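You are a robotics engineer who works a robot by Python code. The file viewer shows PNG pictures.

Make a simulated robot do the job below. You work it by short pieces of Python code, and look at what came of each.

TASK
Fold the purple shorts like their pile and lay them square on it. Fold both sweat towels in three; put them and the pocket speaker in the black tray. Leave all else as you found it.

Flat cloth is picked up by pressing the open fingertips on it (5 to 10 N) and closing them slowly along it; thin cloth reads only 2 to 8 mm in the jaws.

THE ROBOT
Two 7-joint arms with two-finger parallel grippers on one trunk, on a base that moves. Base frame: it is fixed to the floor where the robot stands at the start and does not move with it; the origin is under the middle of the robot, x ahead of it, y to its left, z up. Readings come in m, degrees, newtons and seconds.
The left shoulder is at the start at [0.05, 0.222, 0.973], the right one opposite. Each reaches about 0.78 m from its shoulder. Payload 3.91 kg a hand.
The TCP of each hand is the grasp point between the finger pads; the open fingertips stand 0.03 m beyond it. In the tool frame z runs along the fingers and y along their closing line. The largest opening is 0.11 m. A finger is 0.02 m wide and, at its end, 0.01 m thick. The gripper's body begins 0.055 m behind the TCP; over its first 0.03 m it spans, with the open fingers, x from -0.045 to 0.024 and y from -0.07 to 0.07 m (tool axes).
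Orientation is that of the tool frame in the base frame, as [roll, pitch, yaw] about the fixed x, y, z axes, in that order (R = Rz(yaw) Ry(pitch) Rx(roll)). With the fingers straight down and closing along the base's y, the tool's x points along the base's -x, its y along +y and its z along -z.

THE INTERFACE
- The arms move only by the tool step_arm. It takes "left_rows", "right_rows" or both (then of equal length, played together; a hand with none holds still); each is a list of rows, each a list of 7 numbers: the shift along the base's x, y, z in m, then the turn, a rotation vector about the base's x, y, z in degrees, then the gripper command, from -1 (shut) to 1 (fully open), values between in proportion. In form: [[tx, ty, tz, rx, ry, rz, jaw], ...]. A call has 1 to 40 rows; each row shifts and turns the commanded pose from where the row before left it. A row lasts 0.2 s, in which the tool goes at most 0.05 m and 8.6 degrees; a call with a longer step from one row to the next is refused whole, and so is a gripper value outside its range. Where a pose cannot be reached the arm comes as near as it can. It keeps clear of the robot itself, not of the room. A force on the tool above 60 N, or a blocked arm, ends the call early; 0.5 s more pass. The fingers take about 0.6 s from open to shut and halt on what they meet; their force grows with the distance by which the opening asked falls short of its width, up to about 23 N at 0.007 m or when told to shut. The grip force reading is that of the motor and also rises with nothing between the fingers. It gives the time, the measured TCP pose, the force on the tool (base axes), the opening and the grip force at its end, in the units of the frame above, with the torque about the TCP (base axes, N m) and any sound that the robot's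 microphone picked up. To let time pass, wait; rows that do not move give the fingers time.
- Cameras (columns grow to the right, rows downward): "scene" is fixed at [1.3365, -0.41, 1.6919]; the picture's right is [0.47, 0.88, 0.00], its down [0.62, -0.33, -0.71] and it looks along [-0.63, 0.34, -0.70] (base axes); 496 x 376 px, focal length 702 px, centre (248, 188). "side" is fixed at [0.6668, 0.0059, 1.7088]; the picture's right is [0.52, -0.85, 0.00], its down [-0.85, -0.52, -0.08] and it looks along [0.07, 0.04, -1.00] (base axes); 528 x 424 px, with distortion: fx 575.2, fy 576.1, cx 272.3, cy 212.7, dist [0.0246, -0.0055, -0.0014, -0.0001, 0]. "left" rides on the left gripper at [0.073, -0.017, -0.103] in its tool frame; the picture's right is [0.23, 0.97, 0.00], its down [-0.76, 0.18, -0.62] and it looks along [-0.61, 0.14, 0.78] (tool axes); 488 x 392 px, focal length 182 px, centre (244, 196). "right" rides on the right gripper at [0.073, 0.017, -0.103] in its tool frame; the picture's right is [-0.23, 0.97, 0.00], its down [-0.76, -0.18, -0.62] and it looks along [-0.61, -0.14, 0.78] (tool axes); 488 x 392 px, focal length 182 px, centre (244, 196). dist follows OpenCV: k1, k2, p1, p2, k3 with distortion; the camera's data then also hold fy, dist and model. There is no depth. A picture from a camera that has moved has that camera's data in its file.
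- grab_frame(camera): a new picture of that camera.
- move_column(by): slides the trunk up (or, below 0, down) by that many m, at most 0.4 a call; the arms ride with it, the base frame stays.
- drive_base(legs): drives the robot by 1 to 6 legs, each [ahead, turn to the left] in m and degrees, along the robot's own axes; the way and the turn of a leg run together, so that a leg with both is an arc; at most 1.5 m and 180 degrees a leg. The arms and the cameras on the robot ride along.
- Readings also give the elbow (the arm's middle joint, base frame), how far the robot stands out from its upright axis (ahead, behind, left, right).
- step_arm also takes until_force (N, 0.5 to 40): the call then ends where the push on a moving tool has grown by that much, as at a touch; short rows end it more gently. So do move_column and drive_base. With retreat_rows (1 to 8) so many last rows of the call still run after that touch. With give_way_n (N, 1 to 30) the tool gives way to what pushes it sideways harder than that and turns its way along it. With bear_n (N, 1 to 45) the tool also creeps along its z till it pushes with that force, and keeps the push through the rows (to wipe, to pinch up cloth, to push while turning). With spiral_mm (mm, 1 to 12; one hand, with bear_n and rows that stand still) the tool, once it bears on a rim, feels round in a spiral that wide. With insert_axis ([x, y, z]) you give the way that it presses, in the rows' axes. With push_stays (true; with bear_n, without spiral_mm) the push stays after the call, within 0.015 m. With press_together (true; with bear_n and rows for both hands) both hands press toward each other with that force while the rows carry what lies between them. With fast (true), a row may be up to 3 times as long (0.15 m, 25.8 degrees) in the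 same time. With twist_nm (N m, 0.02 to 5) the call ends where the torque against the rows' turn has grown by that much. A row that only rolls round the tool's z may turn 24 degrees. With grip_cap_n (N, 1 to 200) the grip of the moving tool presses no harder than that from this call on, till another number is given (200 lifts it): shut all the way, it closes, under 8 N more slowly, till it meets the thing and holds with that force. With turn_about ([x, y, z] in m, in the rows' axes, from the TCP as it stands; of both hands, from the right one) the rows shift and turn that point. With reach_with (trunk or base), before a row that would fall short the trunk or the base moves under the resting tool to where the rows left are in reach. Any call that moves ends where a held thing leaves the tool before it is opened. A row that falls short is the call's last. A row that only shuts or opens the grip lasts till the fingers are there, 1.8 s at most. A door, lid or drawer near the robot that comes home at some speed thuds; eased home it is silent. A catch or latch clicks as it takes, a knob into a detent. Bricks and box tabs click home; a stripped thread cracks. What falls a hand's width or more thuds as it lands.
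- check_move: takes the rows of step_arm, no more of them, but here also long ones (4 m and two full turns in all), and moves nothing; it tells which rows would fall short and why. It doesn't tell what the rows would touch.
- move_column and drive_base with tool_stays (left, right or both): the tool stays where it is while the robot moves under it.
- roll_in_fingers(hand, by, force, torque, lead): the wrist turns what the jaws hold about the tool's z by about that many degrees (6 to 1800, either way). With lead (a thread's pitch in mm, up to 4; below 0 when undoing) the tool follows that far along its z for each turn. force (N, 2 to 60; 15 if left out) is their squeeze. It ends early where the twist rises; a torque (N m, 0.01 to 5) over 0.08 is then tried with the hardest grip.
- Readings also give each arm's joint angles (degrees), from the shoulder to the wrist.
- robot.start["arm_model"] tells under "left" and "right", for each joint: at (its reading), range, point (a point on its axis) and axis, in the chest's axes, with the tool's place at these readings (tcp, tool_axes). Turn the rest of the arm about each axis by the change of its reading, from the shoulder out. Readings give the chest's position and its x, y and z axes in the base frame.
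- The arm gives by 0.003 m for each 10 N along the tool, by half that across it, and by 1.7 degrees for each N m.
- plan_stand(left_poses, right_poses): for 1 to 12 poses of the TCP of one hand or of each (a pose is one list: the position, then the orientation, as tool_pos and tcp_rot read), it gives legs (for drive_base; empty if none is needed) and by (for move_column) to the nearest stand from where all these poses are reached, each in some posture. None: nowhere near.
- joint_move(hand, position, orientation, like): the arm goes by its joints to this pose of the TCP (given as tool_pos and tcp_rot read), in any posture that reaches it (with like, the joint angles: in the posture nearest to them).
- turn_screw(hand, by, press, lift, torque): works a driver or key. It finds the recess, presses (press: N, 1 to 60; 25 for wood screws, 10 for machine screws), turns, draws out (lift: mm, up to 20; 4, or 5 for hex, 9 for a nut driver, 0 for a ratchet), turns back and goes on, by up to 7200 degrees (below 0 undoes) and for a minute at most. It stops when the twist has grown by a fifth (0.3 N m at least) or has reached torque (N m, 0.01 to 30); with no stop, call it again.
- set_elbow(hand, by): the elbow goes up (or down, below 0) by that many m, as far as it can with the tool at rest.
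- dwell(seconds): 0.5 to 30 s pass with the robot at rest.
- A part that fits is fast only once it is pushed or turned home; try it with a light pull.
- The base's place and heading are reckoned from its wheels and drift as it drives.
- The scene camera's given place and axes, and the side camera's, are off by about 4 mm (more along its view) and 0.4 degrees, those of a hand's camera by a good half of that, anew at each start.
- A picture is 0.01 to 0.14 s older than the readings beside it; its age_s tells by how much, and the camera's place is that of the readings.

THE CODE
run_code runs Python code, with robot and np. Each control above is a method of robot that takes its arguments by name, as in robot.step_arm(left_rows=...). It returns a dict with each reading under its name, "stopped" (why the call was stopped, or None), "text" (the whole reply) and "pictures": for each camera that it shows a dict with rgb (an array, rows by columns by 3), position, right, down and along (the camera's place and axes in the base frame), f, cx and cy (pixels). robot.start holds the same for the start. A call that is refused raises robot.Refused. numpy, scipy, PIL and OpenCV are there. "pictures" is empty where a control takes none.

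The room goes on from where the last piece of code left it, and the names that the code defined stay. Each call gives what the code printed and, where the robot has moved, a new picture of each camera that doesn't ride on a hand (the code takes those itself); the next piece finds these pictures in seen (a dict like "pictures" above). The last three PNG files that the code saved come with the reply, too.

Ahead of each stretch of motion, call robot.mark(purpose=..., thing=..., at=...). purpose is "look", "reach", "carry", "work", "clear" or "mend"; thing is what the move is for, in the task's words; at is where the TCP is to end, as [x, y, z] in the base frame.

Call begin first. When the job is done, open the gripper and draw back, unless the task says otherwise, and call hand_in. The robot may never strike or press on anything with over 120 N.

Request:
begin()

```text
The code runs in /workdir/runs/start0.
clock: 0.0
left_tool_pos: [0.4634, 0.2292, 1.0033]
left_tcp_rot: [180.0, 0.0, -180.0]
left_contact_force: [0.0, 0.0, 0.0]
left_moment: [0.0, 0.0, 0.0]
left_finger_gap: 0.1099
left_gripper_force: 0.0
left_joint angles: [135.6, 37.7, -117.8, 82.0, 123.8, -97.9, 37.8]
left_elbow: [0.229, 0.39, 1.143]
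right_tool_pos: [0.3502, -0.2008, 0.9695]
right_tcp_rot: [179.9, 0.2, 179.9]
right_contact_force: [0.0, 0.0, 0.0]
right_moment: [0.0, 0.0, 0.0]
right_finger_gap: 0.1099
right_gripper_force: 0.1
right_joint angles: [133.3, 51.3, -103.8, 113.8, -57.7, 98.0, -118.3]
right_elbow: [0.2, -0.442, 1.108]
trunk travel left (down, up): [-0.215, 0.267]
robot x, y, heading: [-0.0001, -0.0053, -0.1]
stands out: [0.51, 0.29, 0.46, 0.51]
chest position: [-0.0, 0.0, 0.9733]
chest axes: [[1.0, 0.0, 0.0], [0.0, 1.0, 0.0], [0.0, 0.0, 1.0]]
at 0 s; pictures: scene, side
```

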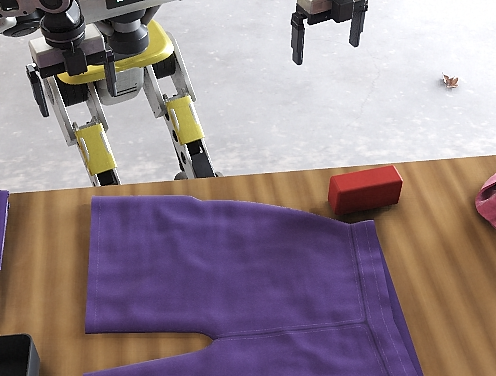

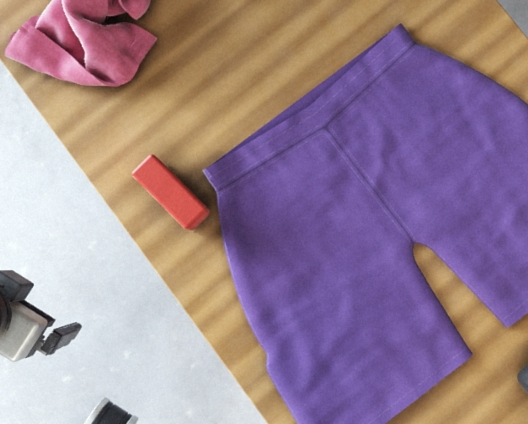

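```python
import numpy as np, cv2
from PIL import Image
print(robot.start.keys())
print(robot.start['arm_model'])
P={}
for c in ['scene','side','left','right']:
    r=robot.grab_frame(camera=c)
    P[c]=r['pictures'][c]
    print(c,{k:v for k,v in P[c].items() if k!='rgb'})
def save(p,name,s=2):
    im=Image.fromarray(p['rgb'] if isinstance(p,dict) else p)
    im=im.resize((im.width*s,im.height*s),Image.LANCZOS); im.save(name)
save(P['left'],'l.png'); save(P['right'],'r.png')
```

```text
dict_keys(['stopped', 'text', 'clock', 'left_tool_pos', 'left_tcp_rot', 'left_contact_force', 'left_moment', 'left_finger_gap', 'left_gripper_force', 'left_joint angles', 'left_elbow', 'right_tool_pos', 'right_tcp_rot', 'right_contact_force', 'right_moment', 'right_finger_gap', 'right_gripper_force', 'right_joint angles', 'right_elbow', 'trunk travel left (down, up)', 'robot x, y, heading', 'stands out', 'chest position', 'chest axes', 'pictures', 'arm_model'])
{'left': {'at': [135.56, 37.69, -117.83, 81.96, 123.83, -97.89, 37.83], 'range': [[-66.0, 170.0], [-23.0, 147.0], [-147.0, 147.0], [2.0, 144.0], [-164.0, 164.0], [-115.0, 115.0], [-172.0, 172.0]], 'point': [[0.05, 0.1578, 0.0], [0.05, 0.2222, 0.0], [0.0995, 0.2768, 0.0504], [0.2291, 0.3902, 0.1693], [0.3102, 0.3482, 0.193], [0.4634, 0.2293, 0.22], [0.4634, 0.2292, 0.165]], 'axis': [[0.0, -1.0, 0.0], [-0.714, 0.0, 0.7001], [-0.5541, -0.6113, -0.5651], [0.4316, 0.3695, -0.8229], [-0.7823, 0.6075, -0.1376], [-0.6134, -0.7898, 0.0003], [-0.0001, 0.0004, 1.0]], 'slides': [False, False, False, False, False, False, False], 'tcp': [0.4634, 0.2292, 0.03], 'tool_axes': [[-1.0, 0.0002, -0.0001], [0.0002, 1.0, -0.0004], [0.0001, -0.0004, -1.0]]}, 'right': {'at': [133.26, 51.33, -103.83, 113.82, -57.68, 98.03, -118.33], 'range': [[-66.0, 170.0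], [-23.0, 147.0], [-147.0, 147.0], [2.0, 144.0], [-164.0, 164.0], [-115.0, 115.0], [-172.0, 172.0]], 'point': [[0.05, -0.1578, 0.0], [0.05, -0.2222, 0.0], [0.0906, -0.2919, 0.0382], [0.1997, -0.4425, 0.1343], [0.2573, -0.3716, 0.1582], [0.3495, -0.2012, 0.1862], [0.3497, -0.2011, 0.1312]], 'axis': [[0.0, -1.0, 0.0], [0.6853, 0.0, -0.7282], [0.455, -0.7808, 0.4282], [-0.5295, 0.1493, 0.835], [0.4711, 0.8704, 0.1431], [-0.8792, 0.4764, -0.0025], [0.0038, 0.0018, -1.0]], 'slides': [False, False, False, False, False, False, False], 'tcp': [0.3502, -0.2008, -0.0038], 'tool_axes': [[-1.0, 0.0021, -0.0038], [0.0021, 1.0, 0.0018], [0.0038, 0.0018, -1.0]]}}
scene {'position': array([ 1.3365, -0.41  ,  1.6919]), 'right': array([0.4727, 0.8812, 0.    ]), 'down': array([ 0.6195, -0.3324, -0.7111]), 'along': array([-0.6267,  0.3362, -0.7031]), 'f': 701.6, 'cx': 248.0, 'cy': 188.0, 'age_s': 0.075}
side {'position': array([0.6668, 0.0059, 1.7088]), 'right': array([ 0.5229, -0.8524,  0.    ]), 'down': array([-0.8497, -0.5213, -0.0791]), 'along': array([ 0.0674,  0.0413, -0.9969]), 'f': 575.2, 'cx': 272.3, 'cy': 212.7, 'fy': 576.1, 'dist': array([ 0.0246, -0.0055, -0.0014, -0.0001,  0.    ]), 'model': 'radial', 'age_s': 0.079}
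left {'position': array([0.3908, 0.2124, 1.106 ]), 'right': array([-2.290e-01,  9.735e-01, -7.000e-04]), 'down': array([0.7615, 0.1796, 0.6229]), 'along': array([ 0.6065,  0.1421, -0.7823]), 'f': 181.8, 'cx': 244.0, 'cy': 196.0, 'age_s': 0.052}
right {'position': array([ 0.2771, -0.1838,  1.0724]), 'right': array([0.2275, 0.9738, 0.0022]), 'down': array([ 0.7593, -0.1788,  0.6256]), 'along': array([ 0.6096, -0.1407, -0.7801]), 'f': 181.8, 'cx': 244.0, 'cy': 196.0, 'age_s': 0.031}
at 0 s; pictures: l.png, r.png
```

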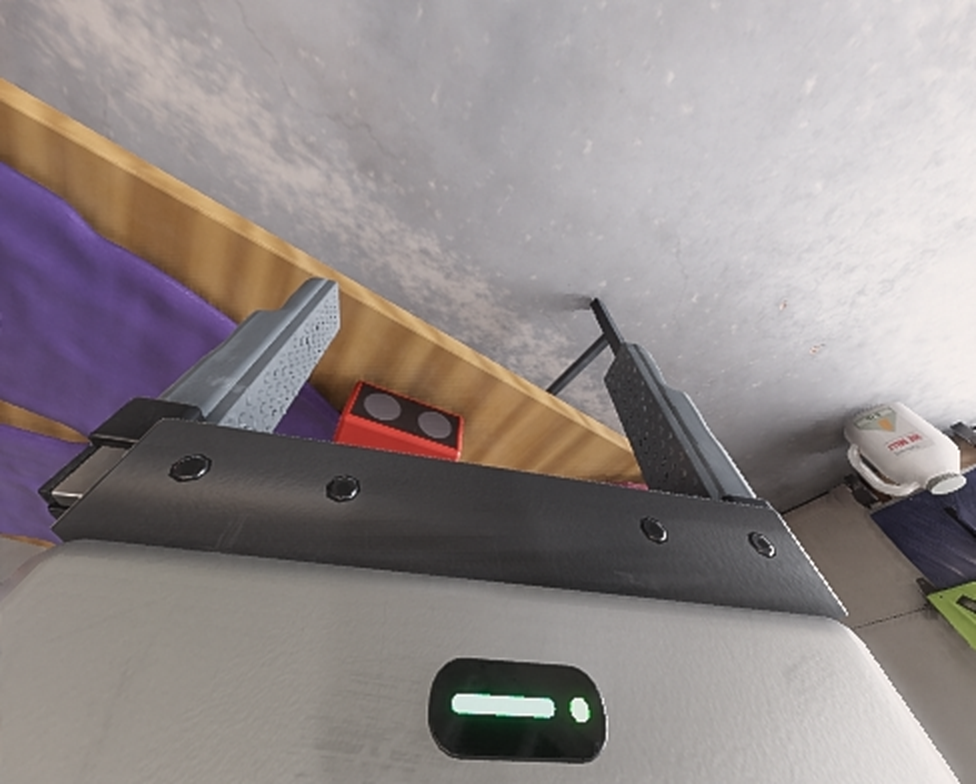

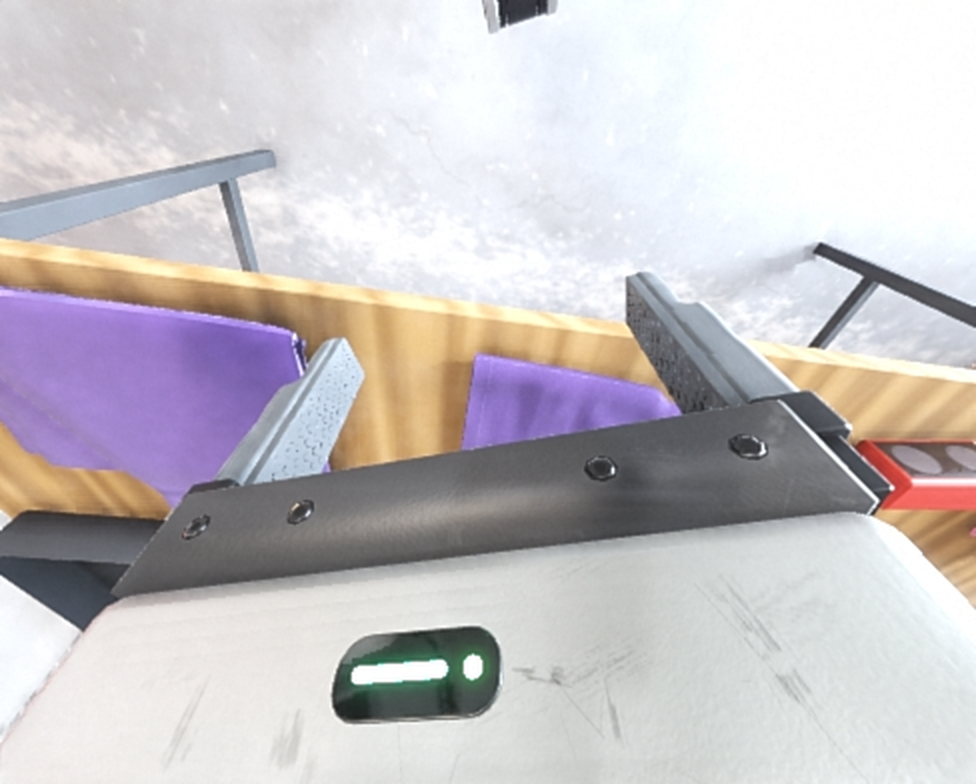

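```python
def ray(p,u,v):
    if 'dist' in p:
        K=np.array([[p['f'],0,p['cx']],[0,p['fy'],p['cy']],[0,0,1]])
        x,y=cv2.undistortPoints(np.array([[[u,v]]],float),K,np.array(p['dist']))[0,0]
    else:
        x,y=(u-p['cx'])/p['f'],(v-p['cy'])/p['f']
    d=p['along']+x*p['right']+y*p['down']
    return np.array(p['position']),d/np.linalg.norm(d)
def hit(p,u,v,z):
    o,d=ray(p,u,v); return o+d*(z-o[2])/d[2]
def tri(*obs):
    A=np.zeros((3,3));b=np.zeros(3);R=[]
    for p,u,v in obs:
        o,d=ray(p,u,v);M=np.eye(3)-np.outer(d,d);A+=M;b+=M@o;R.append((o,M))
    X=np.linalg.solve(A,b)
    return X,[round(float(np.linalg.norm(M@(X-o))),4) for o,M in R]
def proj(p,X):
    X=np.asarray(X,float);d=X-p['position']
    z=d@p['along'];x=d@p['right']/z;y=d@p['down']/z
    if 'dist' in p:
        k1,k2,p1,p2,k3=p['dist'];r2=x*x+y*y;k=1+k1*r2+k2*r2*r2+k3*r2**3
        x,y=x*k+2*p1*x*y+p2*(r2+2*x*x),y*k+p1*(r2+2*y*y)+2*p2*x*y
    u=p['cx']+p['f']*x;v=p['cy']+p.get('fy',p['f'])*y
    u=np.where(z>0.01,u,-1e4)
    return np.stack([u,v],-1)
def ortho(p,z,xr=(0.3,1.3),yr=(-1.0,0.9),res=0.002,grid=0.1,name=None):
    # picture: up=+x, left=+y
    xs=np.arange(xr[1],xr[0],-res);ys=np.arange(yr[1],yr[0],-res)
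    X,Y=np.meshgrid(xs,ys,indexing='ij')
    uv=proj(p,np.stack([X,Y,np.full_like(X,z)],-1)).astype(np.float32)
    im=cv2.remap(p['rgb'],uv[...,0],uv[...,1],cv2.INTER_CUBIC)
    if grid:
        ov=im.copy()
        for x in np.arange(np.ceil(xr[0]/grid)*grid,xr[1],grid):
            r=int(round((xr[1]-x)/res));cv2.line(ov,(0,r),(im.shape[1],r),(255,255,255),1)
        for y in np.arange(np.ceil(yr[0]/grid)*grid,yr[1],grid):
            c=int(round((yr[1]-y)/res));cv2.line(ov,(c,0),(c,im.shape[0]),(255,255,255),1)
        im=cv2.addWeighted(im,0.7,ov,0.3,0)
        for x in np.arange(np.ceil(xr[0]/grid)*grid,xr[1],grid):
            r=int(round((xr[1]-x)/res));cv2.putText(im,'%.2f'%x,(0,r),0,0.4,(0,255,0),1)
        for y in np.arange(np.ceil(yr[0]/grid)*grid,yr[1],grid):
            c=int(round((yr[1]-y)/res));cv2.putText(im,'%.2f'%y,(c-15,12),0,0.4,(0,255,0),1)
    if name: Image.fromarray(im).save(name)
    return im
np.set_printoptions(precision=4,suppress=True)
save(P['scene'],'a.png',3);save(P['side'],'b.png',3)
print(tri((P['scene'],213,339),(P['side'],414,243)))
print(tri((P['scene'],85,332),(P['side'],472,354)))
print(tri((P['scene'],374,220),(P['side'],203,170)))
```

```text
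(array([ 0.8015, -0.1761,  0.8011]), [0.0051, 0.0051])
(array([ 0.7005, -0.3395,  0.8007]), [0.0051, 0.0051])
(array([0.7252, 0.1667, 0.8138]), [0.0047, 0.0047])
at 0 s; pictures: a.png, b.png
```

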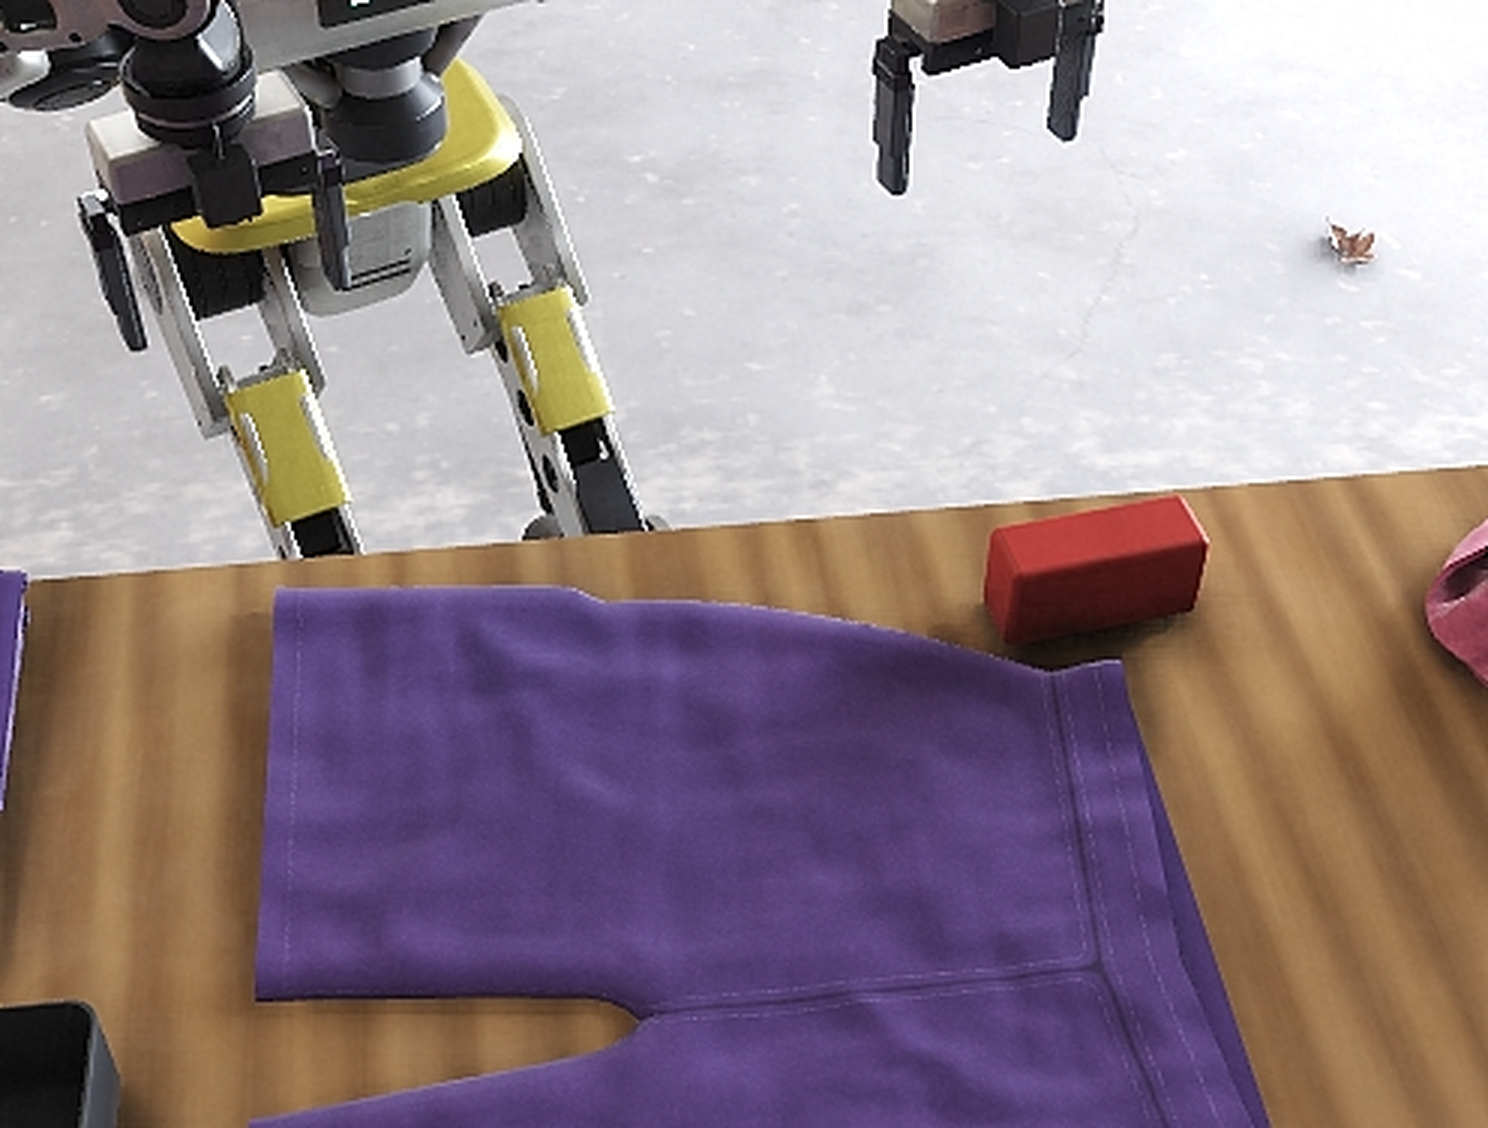

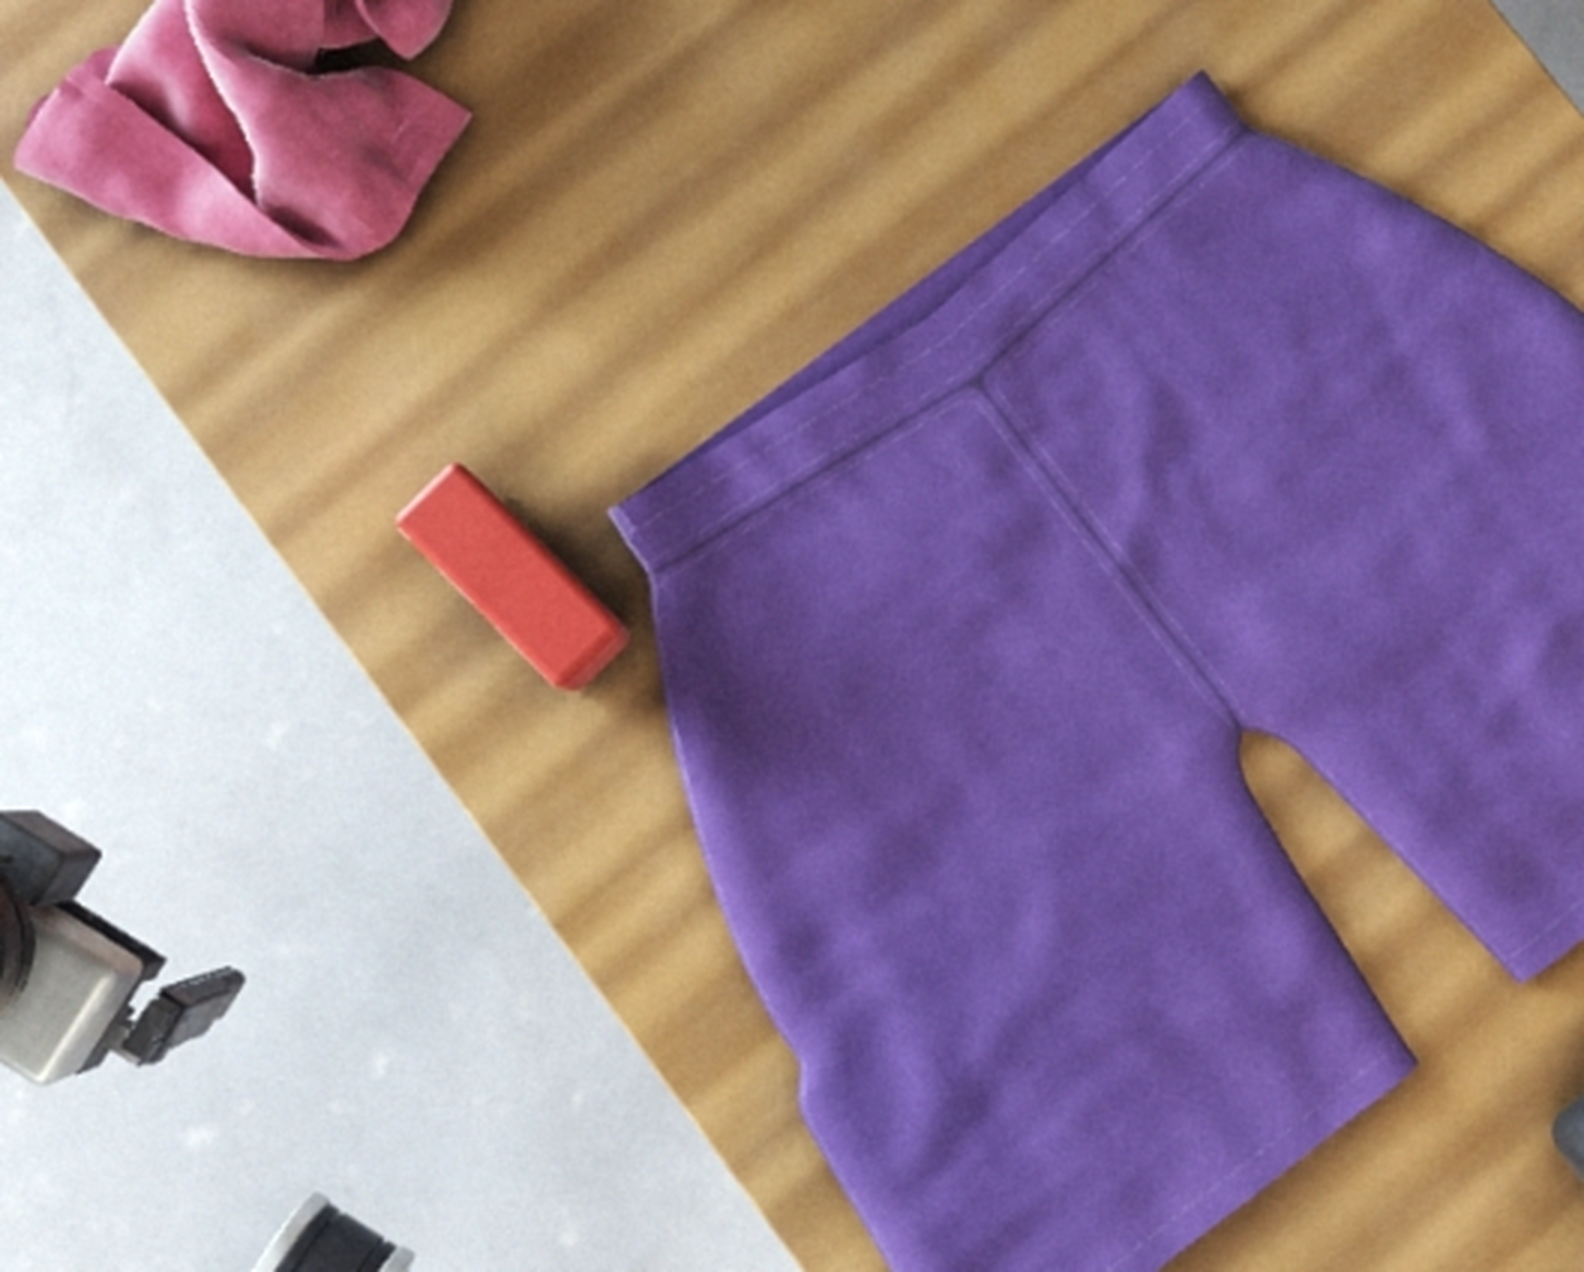

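```python
ZT=0.797
kw=dict(xr=(0.1,1.4),yr=(-1.2,1.0),res=0.002)
a=ortho(P['side'],ZT,**kw);b=ortho(P['scene'],ZT,**kw)
Image.fromarray(np.vstack([a,b])).save('a.png')
a=ortho(P['left'],ZT,**kw);b=ortho(P['right'],ZT,**kw)
Image.fromarray(np.vstack([a,b])).save('b.png')
```

```text
at 0 s; pictures: a.png, b.png
```

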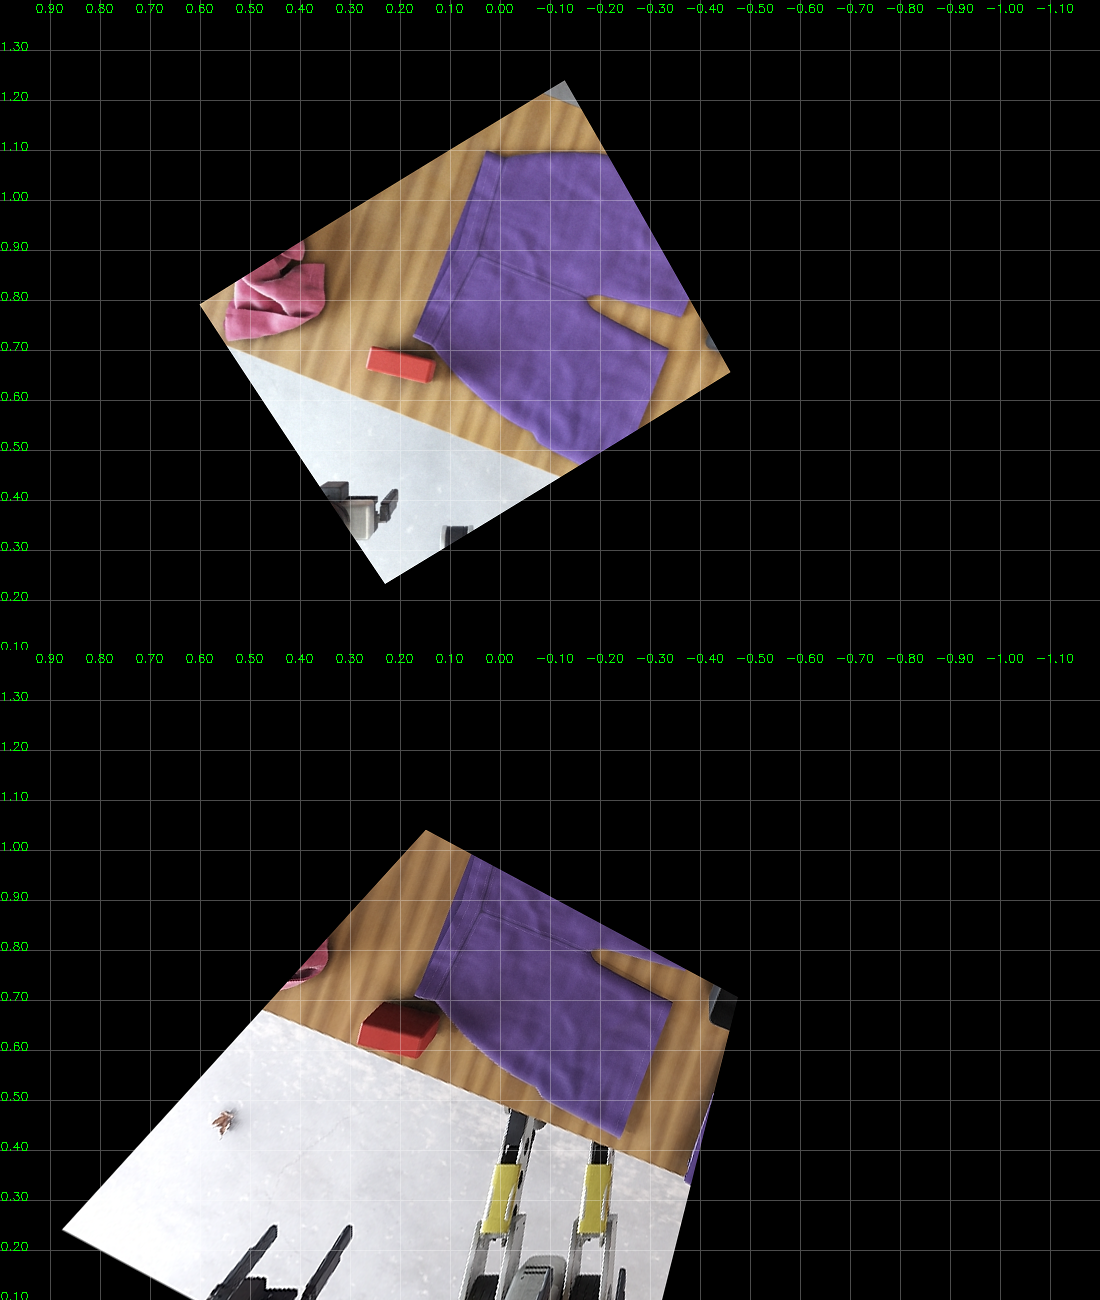

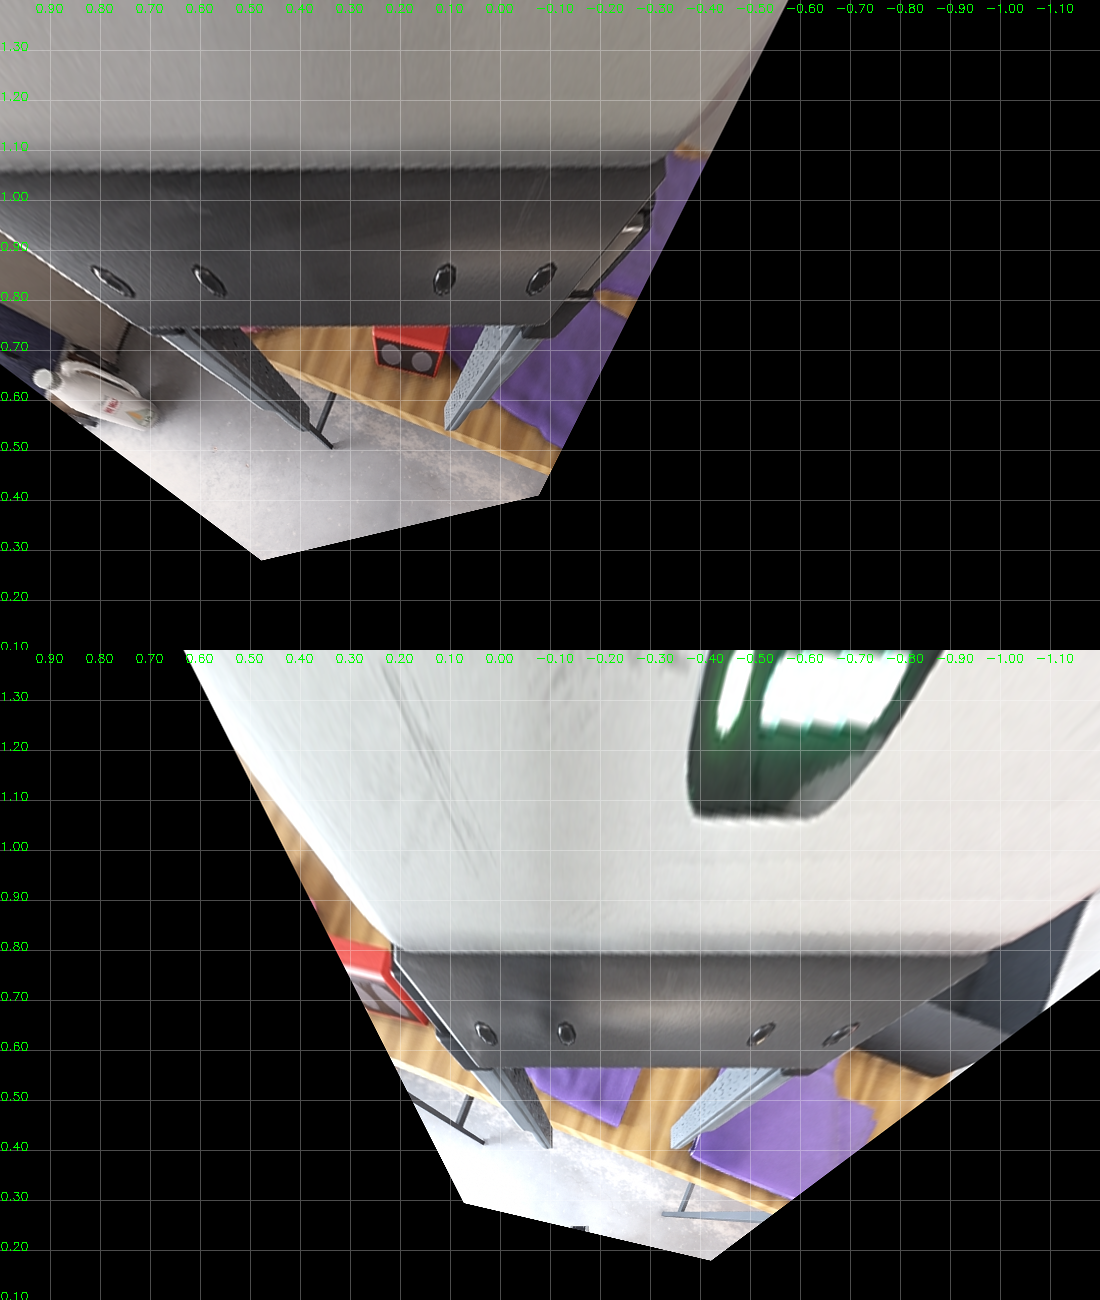

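```python
from scipy.spatial.transform import Rotation as Rot, Slerp
S=dict(robot.start)
JAW={'left':1.0,'right':1.0}
def upd(r):
    global S
    for k,v in r.items():
        if k not in('pictures',): S[k]=v
    return r
def pos(h): return np.array(S[h+'_tool_pos'],float)
def rot(h): return Rot.from_euler('xyz',S[h+'_tcp_rot'],degrees=True)
R0=Rot.from_matrix(np.diag([-1.,1,-1]))
def ori(yaw=0,tilt=0,tdir=None):
    # fingers down, turned by yaw about z; fingertips swung by tilt toward azimuth tdir (default: yaw)
    if tdir is None: tdir=yaw
    a=np.radians(tdir);ax=np.array([np.sin(a),-np.cos(a),0])
    return Rot.from_rotvec(ax*np.radians(tilt))*Rot.from_euler('z',yaw,degrees=True)*R0
def eul(R): return R.as_euler('xyz',degrees=True).tolist()
def plan(way,step=0.04,astep=7.5,start=None):
    # way: dict hand -> list of (pos,R,jaw); equal numbers of waypoints; gives rows per hand
    hs=list(way);cur={h:(start[h] if start else (pos(h),rot(h),JAW[h])) for h in hs};rows={h:[] for h in hs}
    for i in range(len(way[hs[0]])):
        n=1;tg={}
        for h in hs:
            p,R,j=way[h][i][:3]
            p=cur[h][0] if p is None else np.array(p,float);R=cur[h][1] if R is None else R;j=cur[h][2] if j is None else j
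            tg[h]=(p,R,j)
            n=max(n,int(np.ceil(np.linalg.norm(p-cur[h][0])/step-1e-6)),int(np.ceil(np.degrees((R*cur[h][1].inv()).magnitude())/astep-1e-6)))
            if len(way[h][i])>3:n=max(n,way[h][i][3])
        for h in hs:
            p,R,j=tg[h];d=(p-cur[h][0])/n;rv=(R*cur[h][1].inv()).as_rotvec(degrees=True)/n
            for k in range(n): rows[h].append([*map(float,d),*map(float,rv),float(cur[h][2]+(j-cur[h][2])*(k+1)/n)])
            cur[h]=tg[h]
    return rows
def brief(r=None):
    for h in('left','right'):
        print(h,np.array(S[h+'_tool_pos']),S[h+'_tcp_rot'],'F',S[h+'_contact_force'],'gap',S[h+'_finger_gap'],'gf',S[h+'_gripper_force'],'q',S[h+'_joint angles'],'el',S[h+'_elbow'])
    print('base',S['robot x, y, heading'],'chest',S['chest position'],'out',S['stands out'],'t',S['clock'],'stopped',S['stopped'])
def run(rows,show=True,**kw):
    n=len(next(iter(rows.values())))
    k=int(np.ceil(n/40));m=int(np.ceil(n/k))
    for i in range(0,n,m):
        r=upd(robot.step_arm(**{h+'_rows':v[i:i+m] for h,v in rows.items()},**kw))
        for h,v in rows.items(): JAW[h]=v[i:i+m][-1][6]
        if r['stopped']: print('STOPPED',r['stopped']);break
    if show: brief()
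    return r
def chk(rows):
    r=robot.check_move(**{h+'_rows':v[:40] for h,v in rows.items()});print(r['text']);return r
def grab(*cs):
    for c in cs: P[c]=robot.grab_frame(camera=c)['pictures'][c]
rows=plan({'left':[([0.50,0.36,1.25],ori(0,10),1)],'right':[([0.38,-0.40,1.20],ori(-22,5),1)]})
c=chk(rows)
```

```text
left hand would fall short: row 6, 7, 8 (row 6: joint 3, 6 at its end (1 is at the shoulder); short by 0.013 m and 0.0 degrees; the last pose is in reach with the trunk moved by 0.15 m; with reach_with the robot looks for a place from which the rows are in reach)
right hand would fall short: row 8 (row 8: joint 1, 3, 6 at its end (1 is at the shoulder); short by 0.033 m and 2.0 degrees; another posture of the arm reaches the last pose; with reach_with the robot looks for a place from which the rows are in reach)
at 0 s; pictures: scene, side
```

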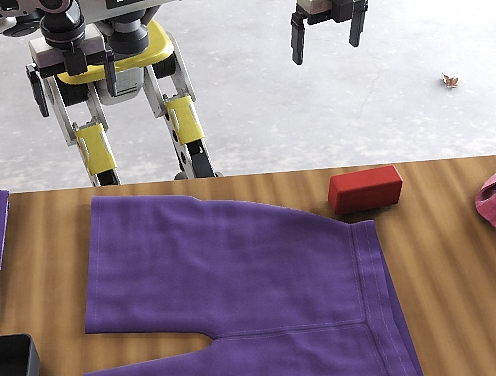

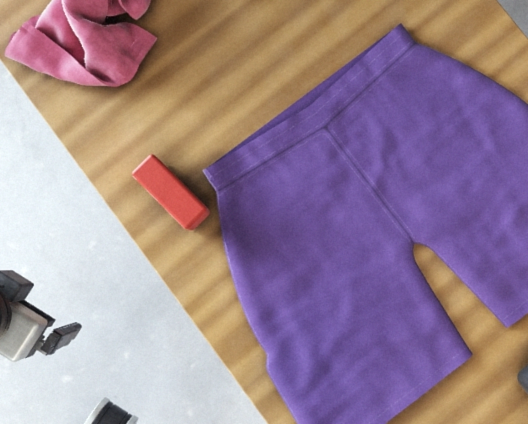

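```python
robot.mark(purpose='look',thing='pile, black tray and sweat towels',at=[0.50,0.33,1.25])
upd(robot.move_column(by=0.15));brief()
rows=plan({'left':[([0.50,0.33,1.25],ori(0,15),1)],'right':[([0.38,-0.36,1.20],ori(-22,10),1)]})
c=robot.check_move(left_rows=rows['left'],right_rows=rows['right']);print(c['text'],c.keys())
```

```text
left [0.4634 0.2294 1.1524] [180.0, 0.0, -180.0] F [0.5, -0.5, -0.2] gap 0.1099 gf 0.1 q [135.4, 37.9, -117.8, 82.2, 123.7, -97.7, 38.0] el [0.229, 0.391, 1.293]
right [ 0.3503 -0.2008  1.1188] [179.9, 0.2, 179.8] F [1.8, -0.6, 0.0] gap 0.1099 gf 0.1 q [133.1, 51.4, -103.8, 114.0, -57.8, 97.9, -118.2] el [0.2, -0.443, 1.258]
base [-0.0001, -0.0053, -0.1] chest [0.0001, 0.0, 1.124] out [0.51, 0.29, 0.46, 0.51] t 2.4 stopped None
every row is in reach dict_keys(['stopped', 'text', 'every row is in reach', 'pictures'])
at 2 s; pictures: scene, side
```

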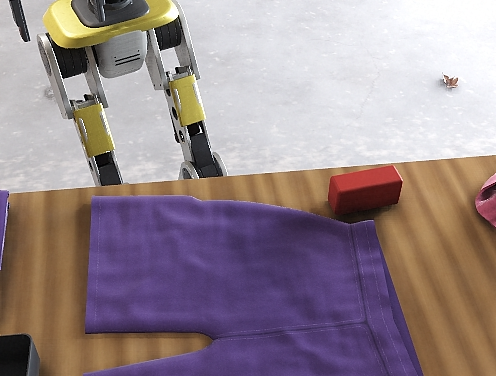

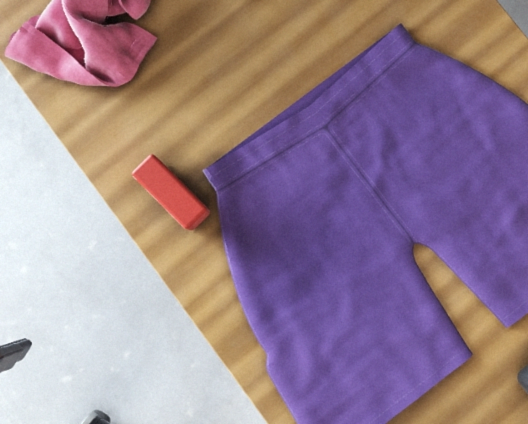

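```python
run(rows)
grab('left','right')
P1=dict(P)
save(P['left'],'l.png');save(P['right'],'r.png')
kw=dict(xr=(0.1,1.7),yr=(-1.2,1.4),res=0.0025)
a=ortho(P['left'],ZT,**kw);b=ortho(P['right'],ZT,**kw)
Image.fromarray(np.vstack([a,b])).save('b.png')
```

```text
left [0.4999 0.3297 1.2505] [180.0, 15.0, 179.8] F [0.2, -1.3, 0.2] gap 0.1099 gf 0.0 q [141.5, 40.8, -116.4, 63.6, 114.6, -101.0, 18.6] el [0.205, 0.403, 1.303]
right [ 0.3791 -0.3601  1.2005] [180.0, 9.9, 158.2] F [-0.5, -1.7, -0.8] gap 0.1099 gf 0.0 q [142.7, 64.3, -104.5, 96.8, -71.3, 114.4, -125.3] el [0.143, -0.482, 1.236]
base [-0.0001, -0.0053, -0.1] chest [-0.0, 0.0, 1.1229] out [0.53, 0.29, 0.47, 0.55] t 3.9 stopped None
at 4 s; pictures: scene, side, l.png, r.png, b.png
```

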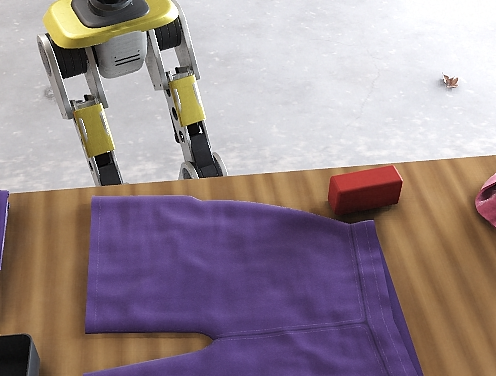

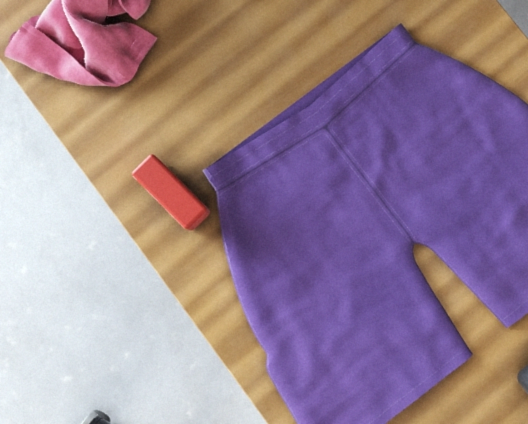

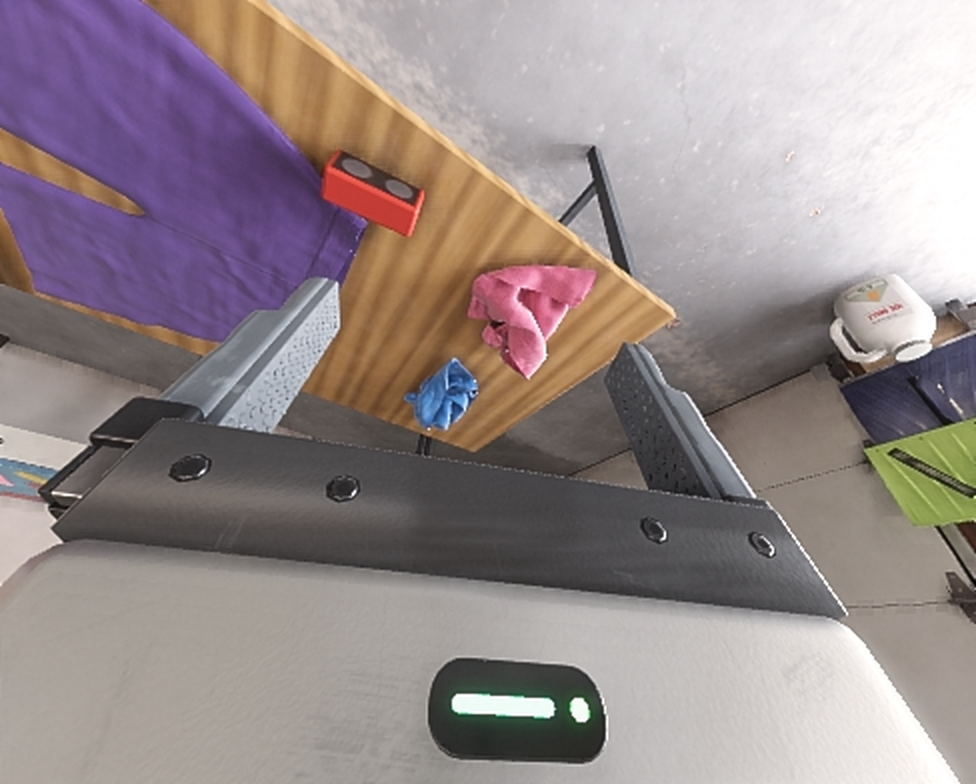

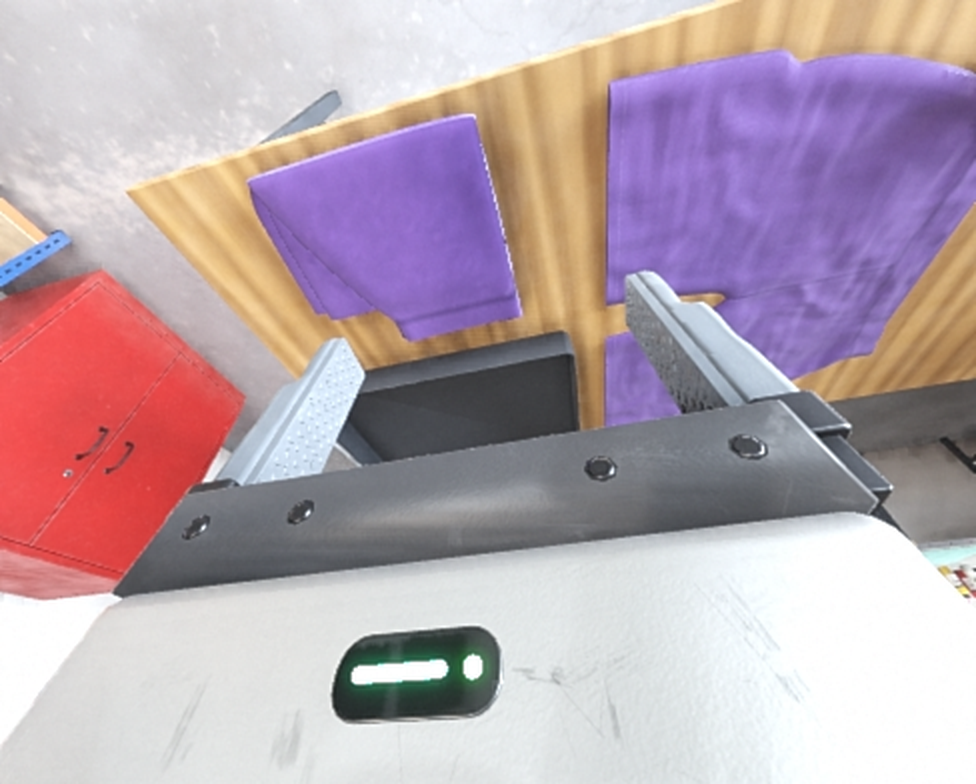

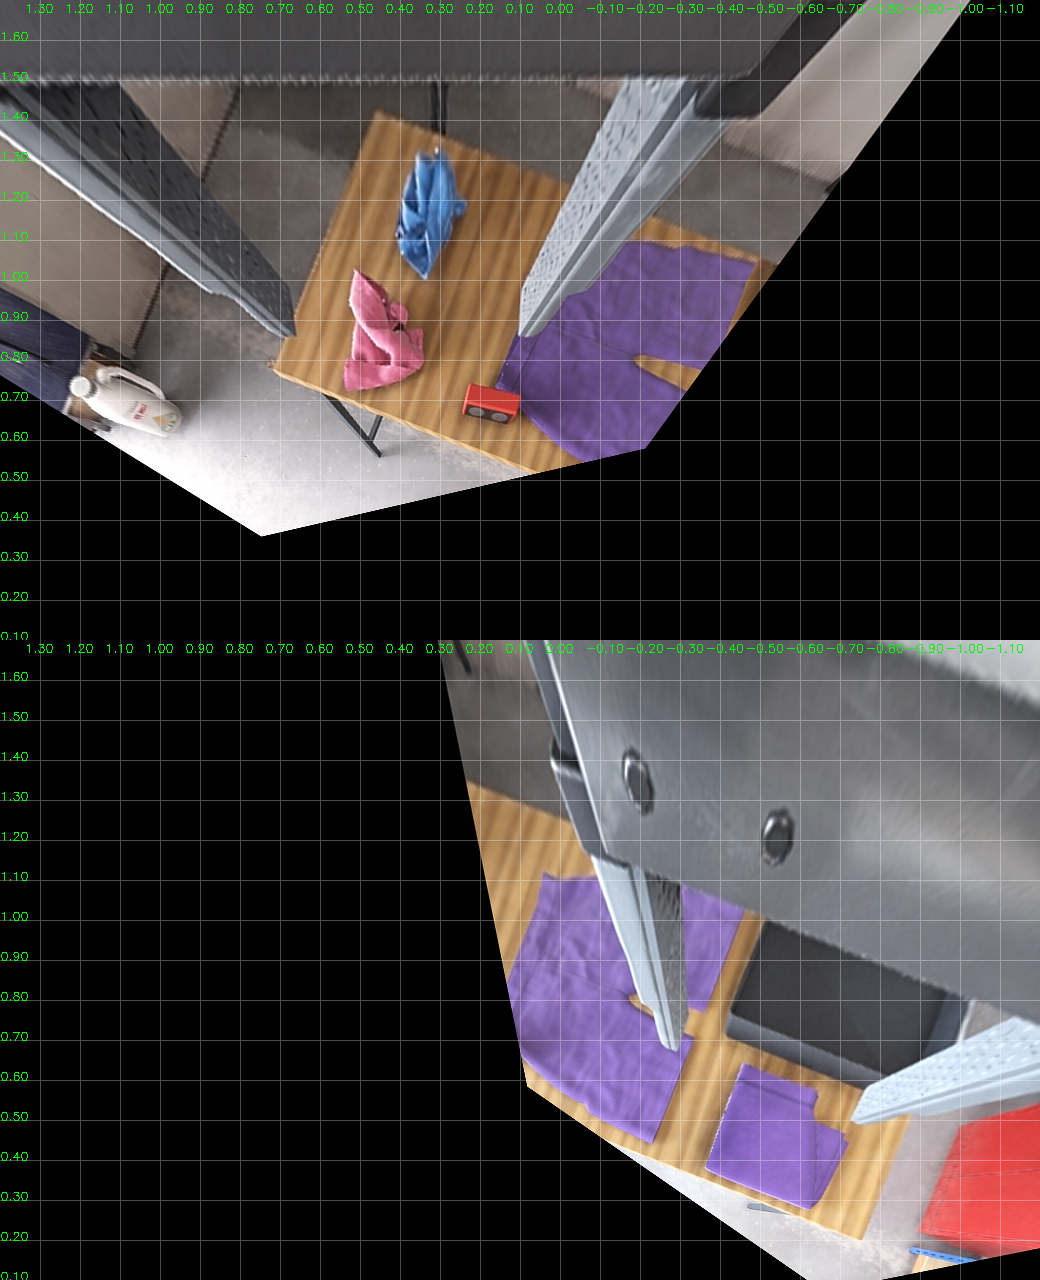

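```python
TH=np.radians(-21.7);N_=np.array([np.cos(TH),np.sin(TH),0]);T_=np.array([-np.sin(TH),np.cos(TH),0]);U0=0.449;YT=-21.7
def W(u,v,z=0.): 
    u,v,z=np.broadcast_arrays(u,v,z)
    return (u+U0)[...,None]*N_+v[...,None]*T_+z[...,None]*np.array([0,0,1.])
def UV(p): p=np.asarray(p,float);return np.stack([p@N_-U0,p@T_,p[...,2]],-1)
def tmap(p,z=None,ur=(-0.1,0.8),vr=(-0.7,1.1),res=0.0015,grid=0.1,name=None):
    z=ZT if z is None else z
    us=np.arange(ur[1],ur[0],-res);vs=np.arange(vr[1],vr[0],-res)
    U,V=np.meshgrid(us,vs,indexing='ij')
    uv=proj(p,W(U,V,z)).astype(np.float32)
    im=cv2.remap(p['rgb'],uv[...,0],uv[...,1],cv2.INTER_CUBIC)
    if grid:
        ov=im.copy();gu=np.arange(np.ceil(ur[0]/grid)*grid,ur[1],grid);gv=np.arange(np.ceil(vr[0]/grid)*grid,vr[1],grid)
        for x in gu: r=int(round((ur[1]-x)/res));cv2.line(ov,(0,r),(im.shape[1],r),(255,255,255),1)
        for y in gv: c=int(round((vr[1]-y)/res));cv2.line(ov,(c,0),(c,im.shape[0]),(255,255,255),1)
        im=cv2.addWeighted(im,0.75,ov,0.25,0)
        for x in gu: r=int(round((ur[1]-x)/res));cv2.putText(im,'%.2f'%x,(0,r),0,0.4,(0,255,0),1)
        for y in gv: c=int(round((vr[1]-y)/res));cv2.putText(im,'%.2f'%y,(c-15,12),0,0.4,(0,255,0),1)
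    if name: Image.fromarray(im).save(name)
    return im
def crop(p,x0,y0,x1,y1,s,name=None):
    im=Image.fromarray(p['rgb'][y0:y1,x0:x1]).resize(((x1-x0)*s,(y1-y0)*s),Image.BICUBIC)
    if name: im.save(name)
    return np.array(im)
Image.fromarray(np.vstack([tmap(P['side']),tmap(P['left'])])).save('a.png')
tmap(P['right'],z=0.815,ur=(-0.05,0.75),vr=(-0.7,0.1),res=0.0008,grid=0.05,name='b.png')
crop(P['right'],110,45,280,185,7,'c.png');
```

```text
at 4 s; pictures: a.png, b.png, c.png
```

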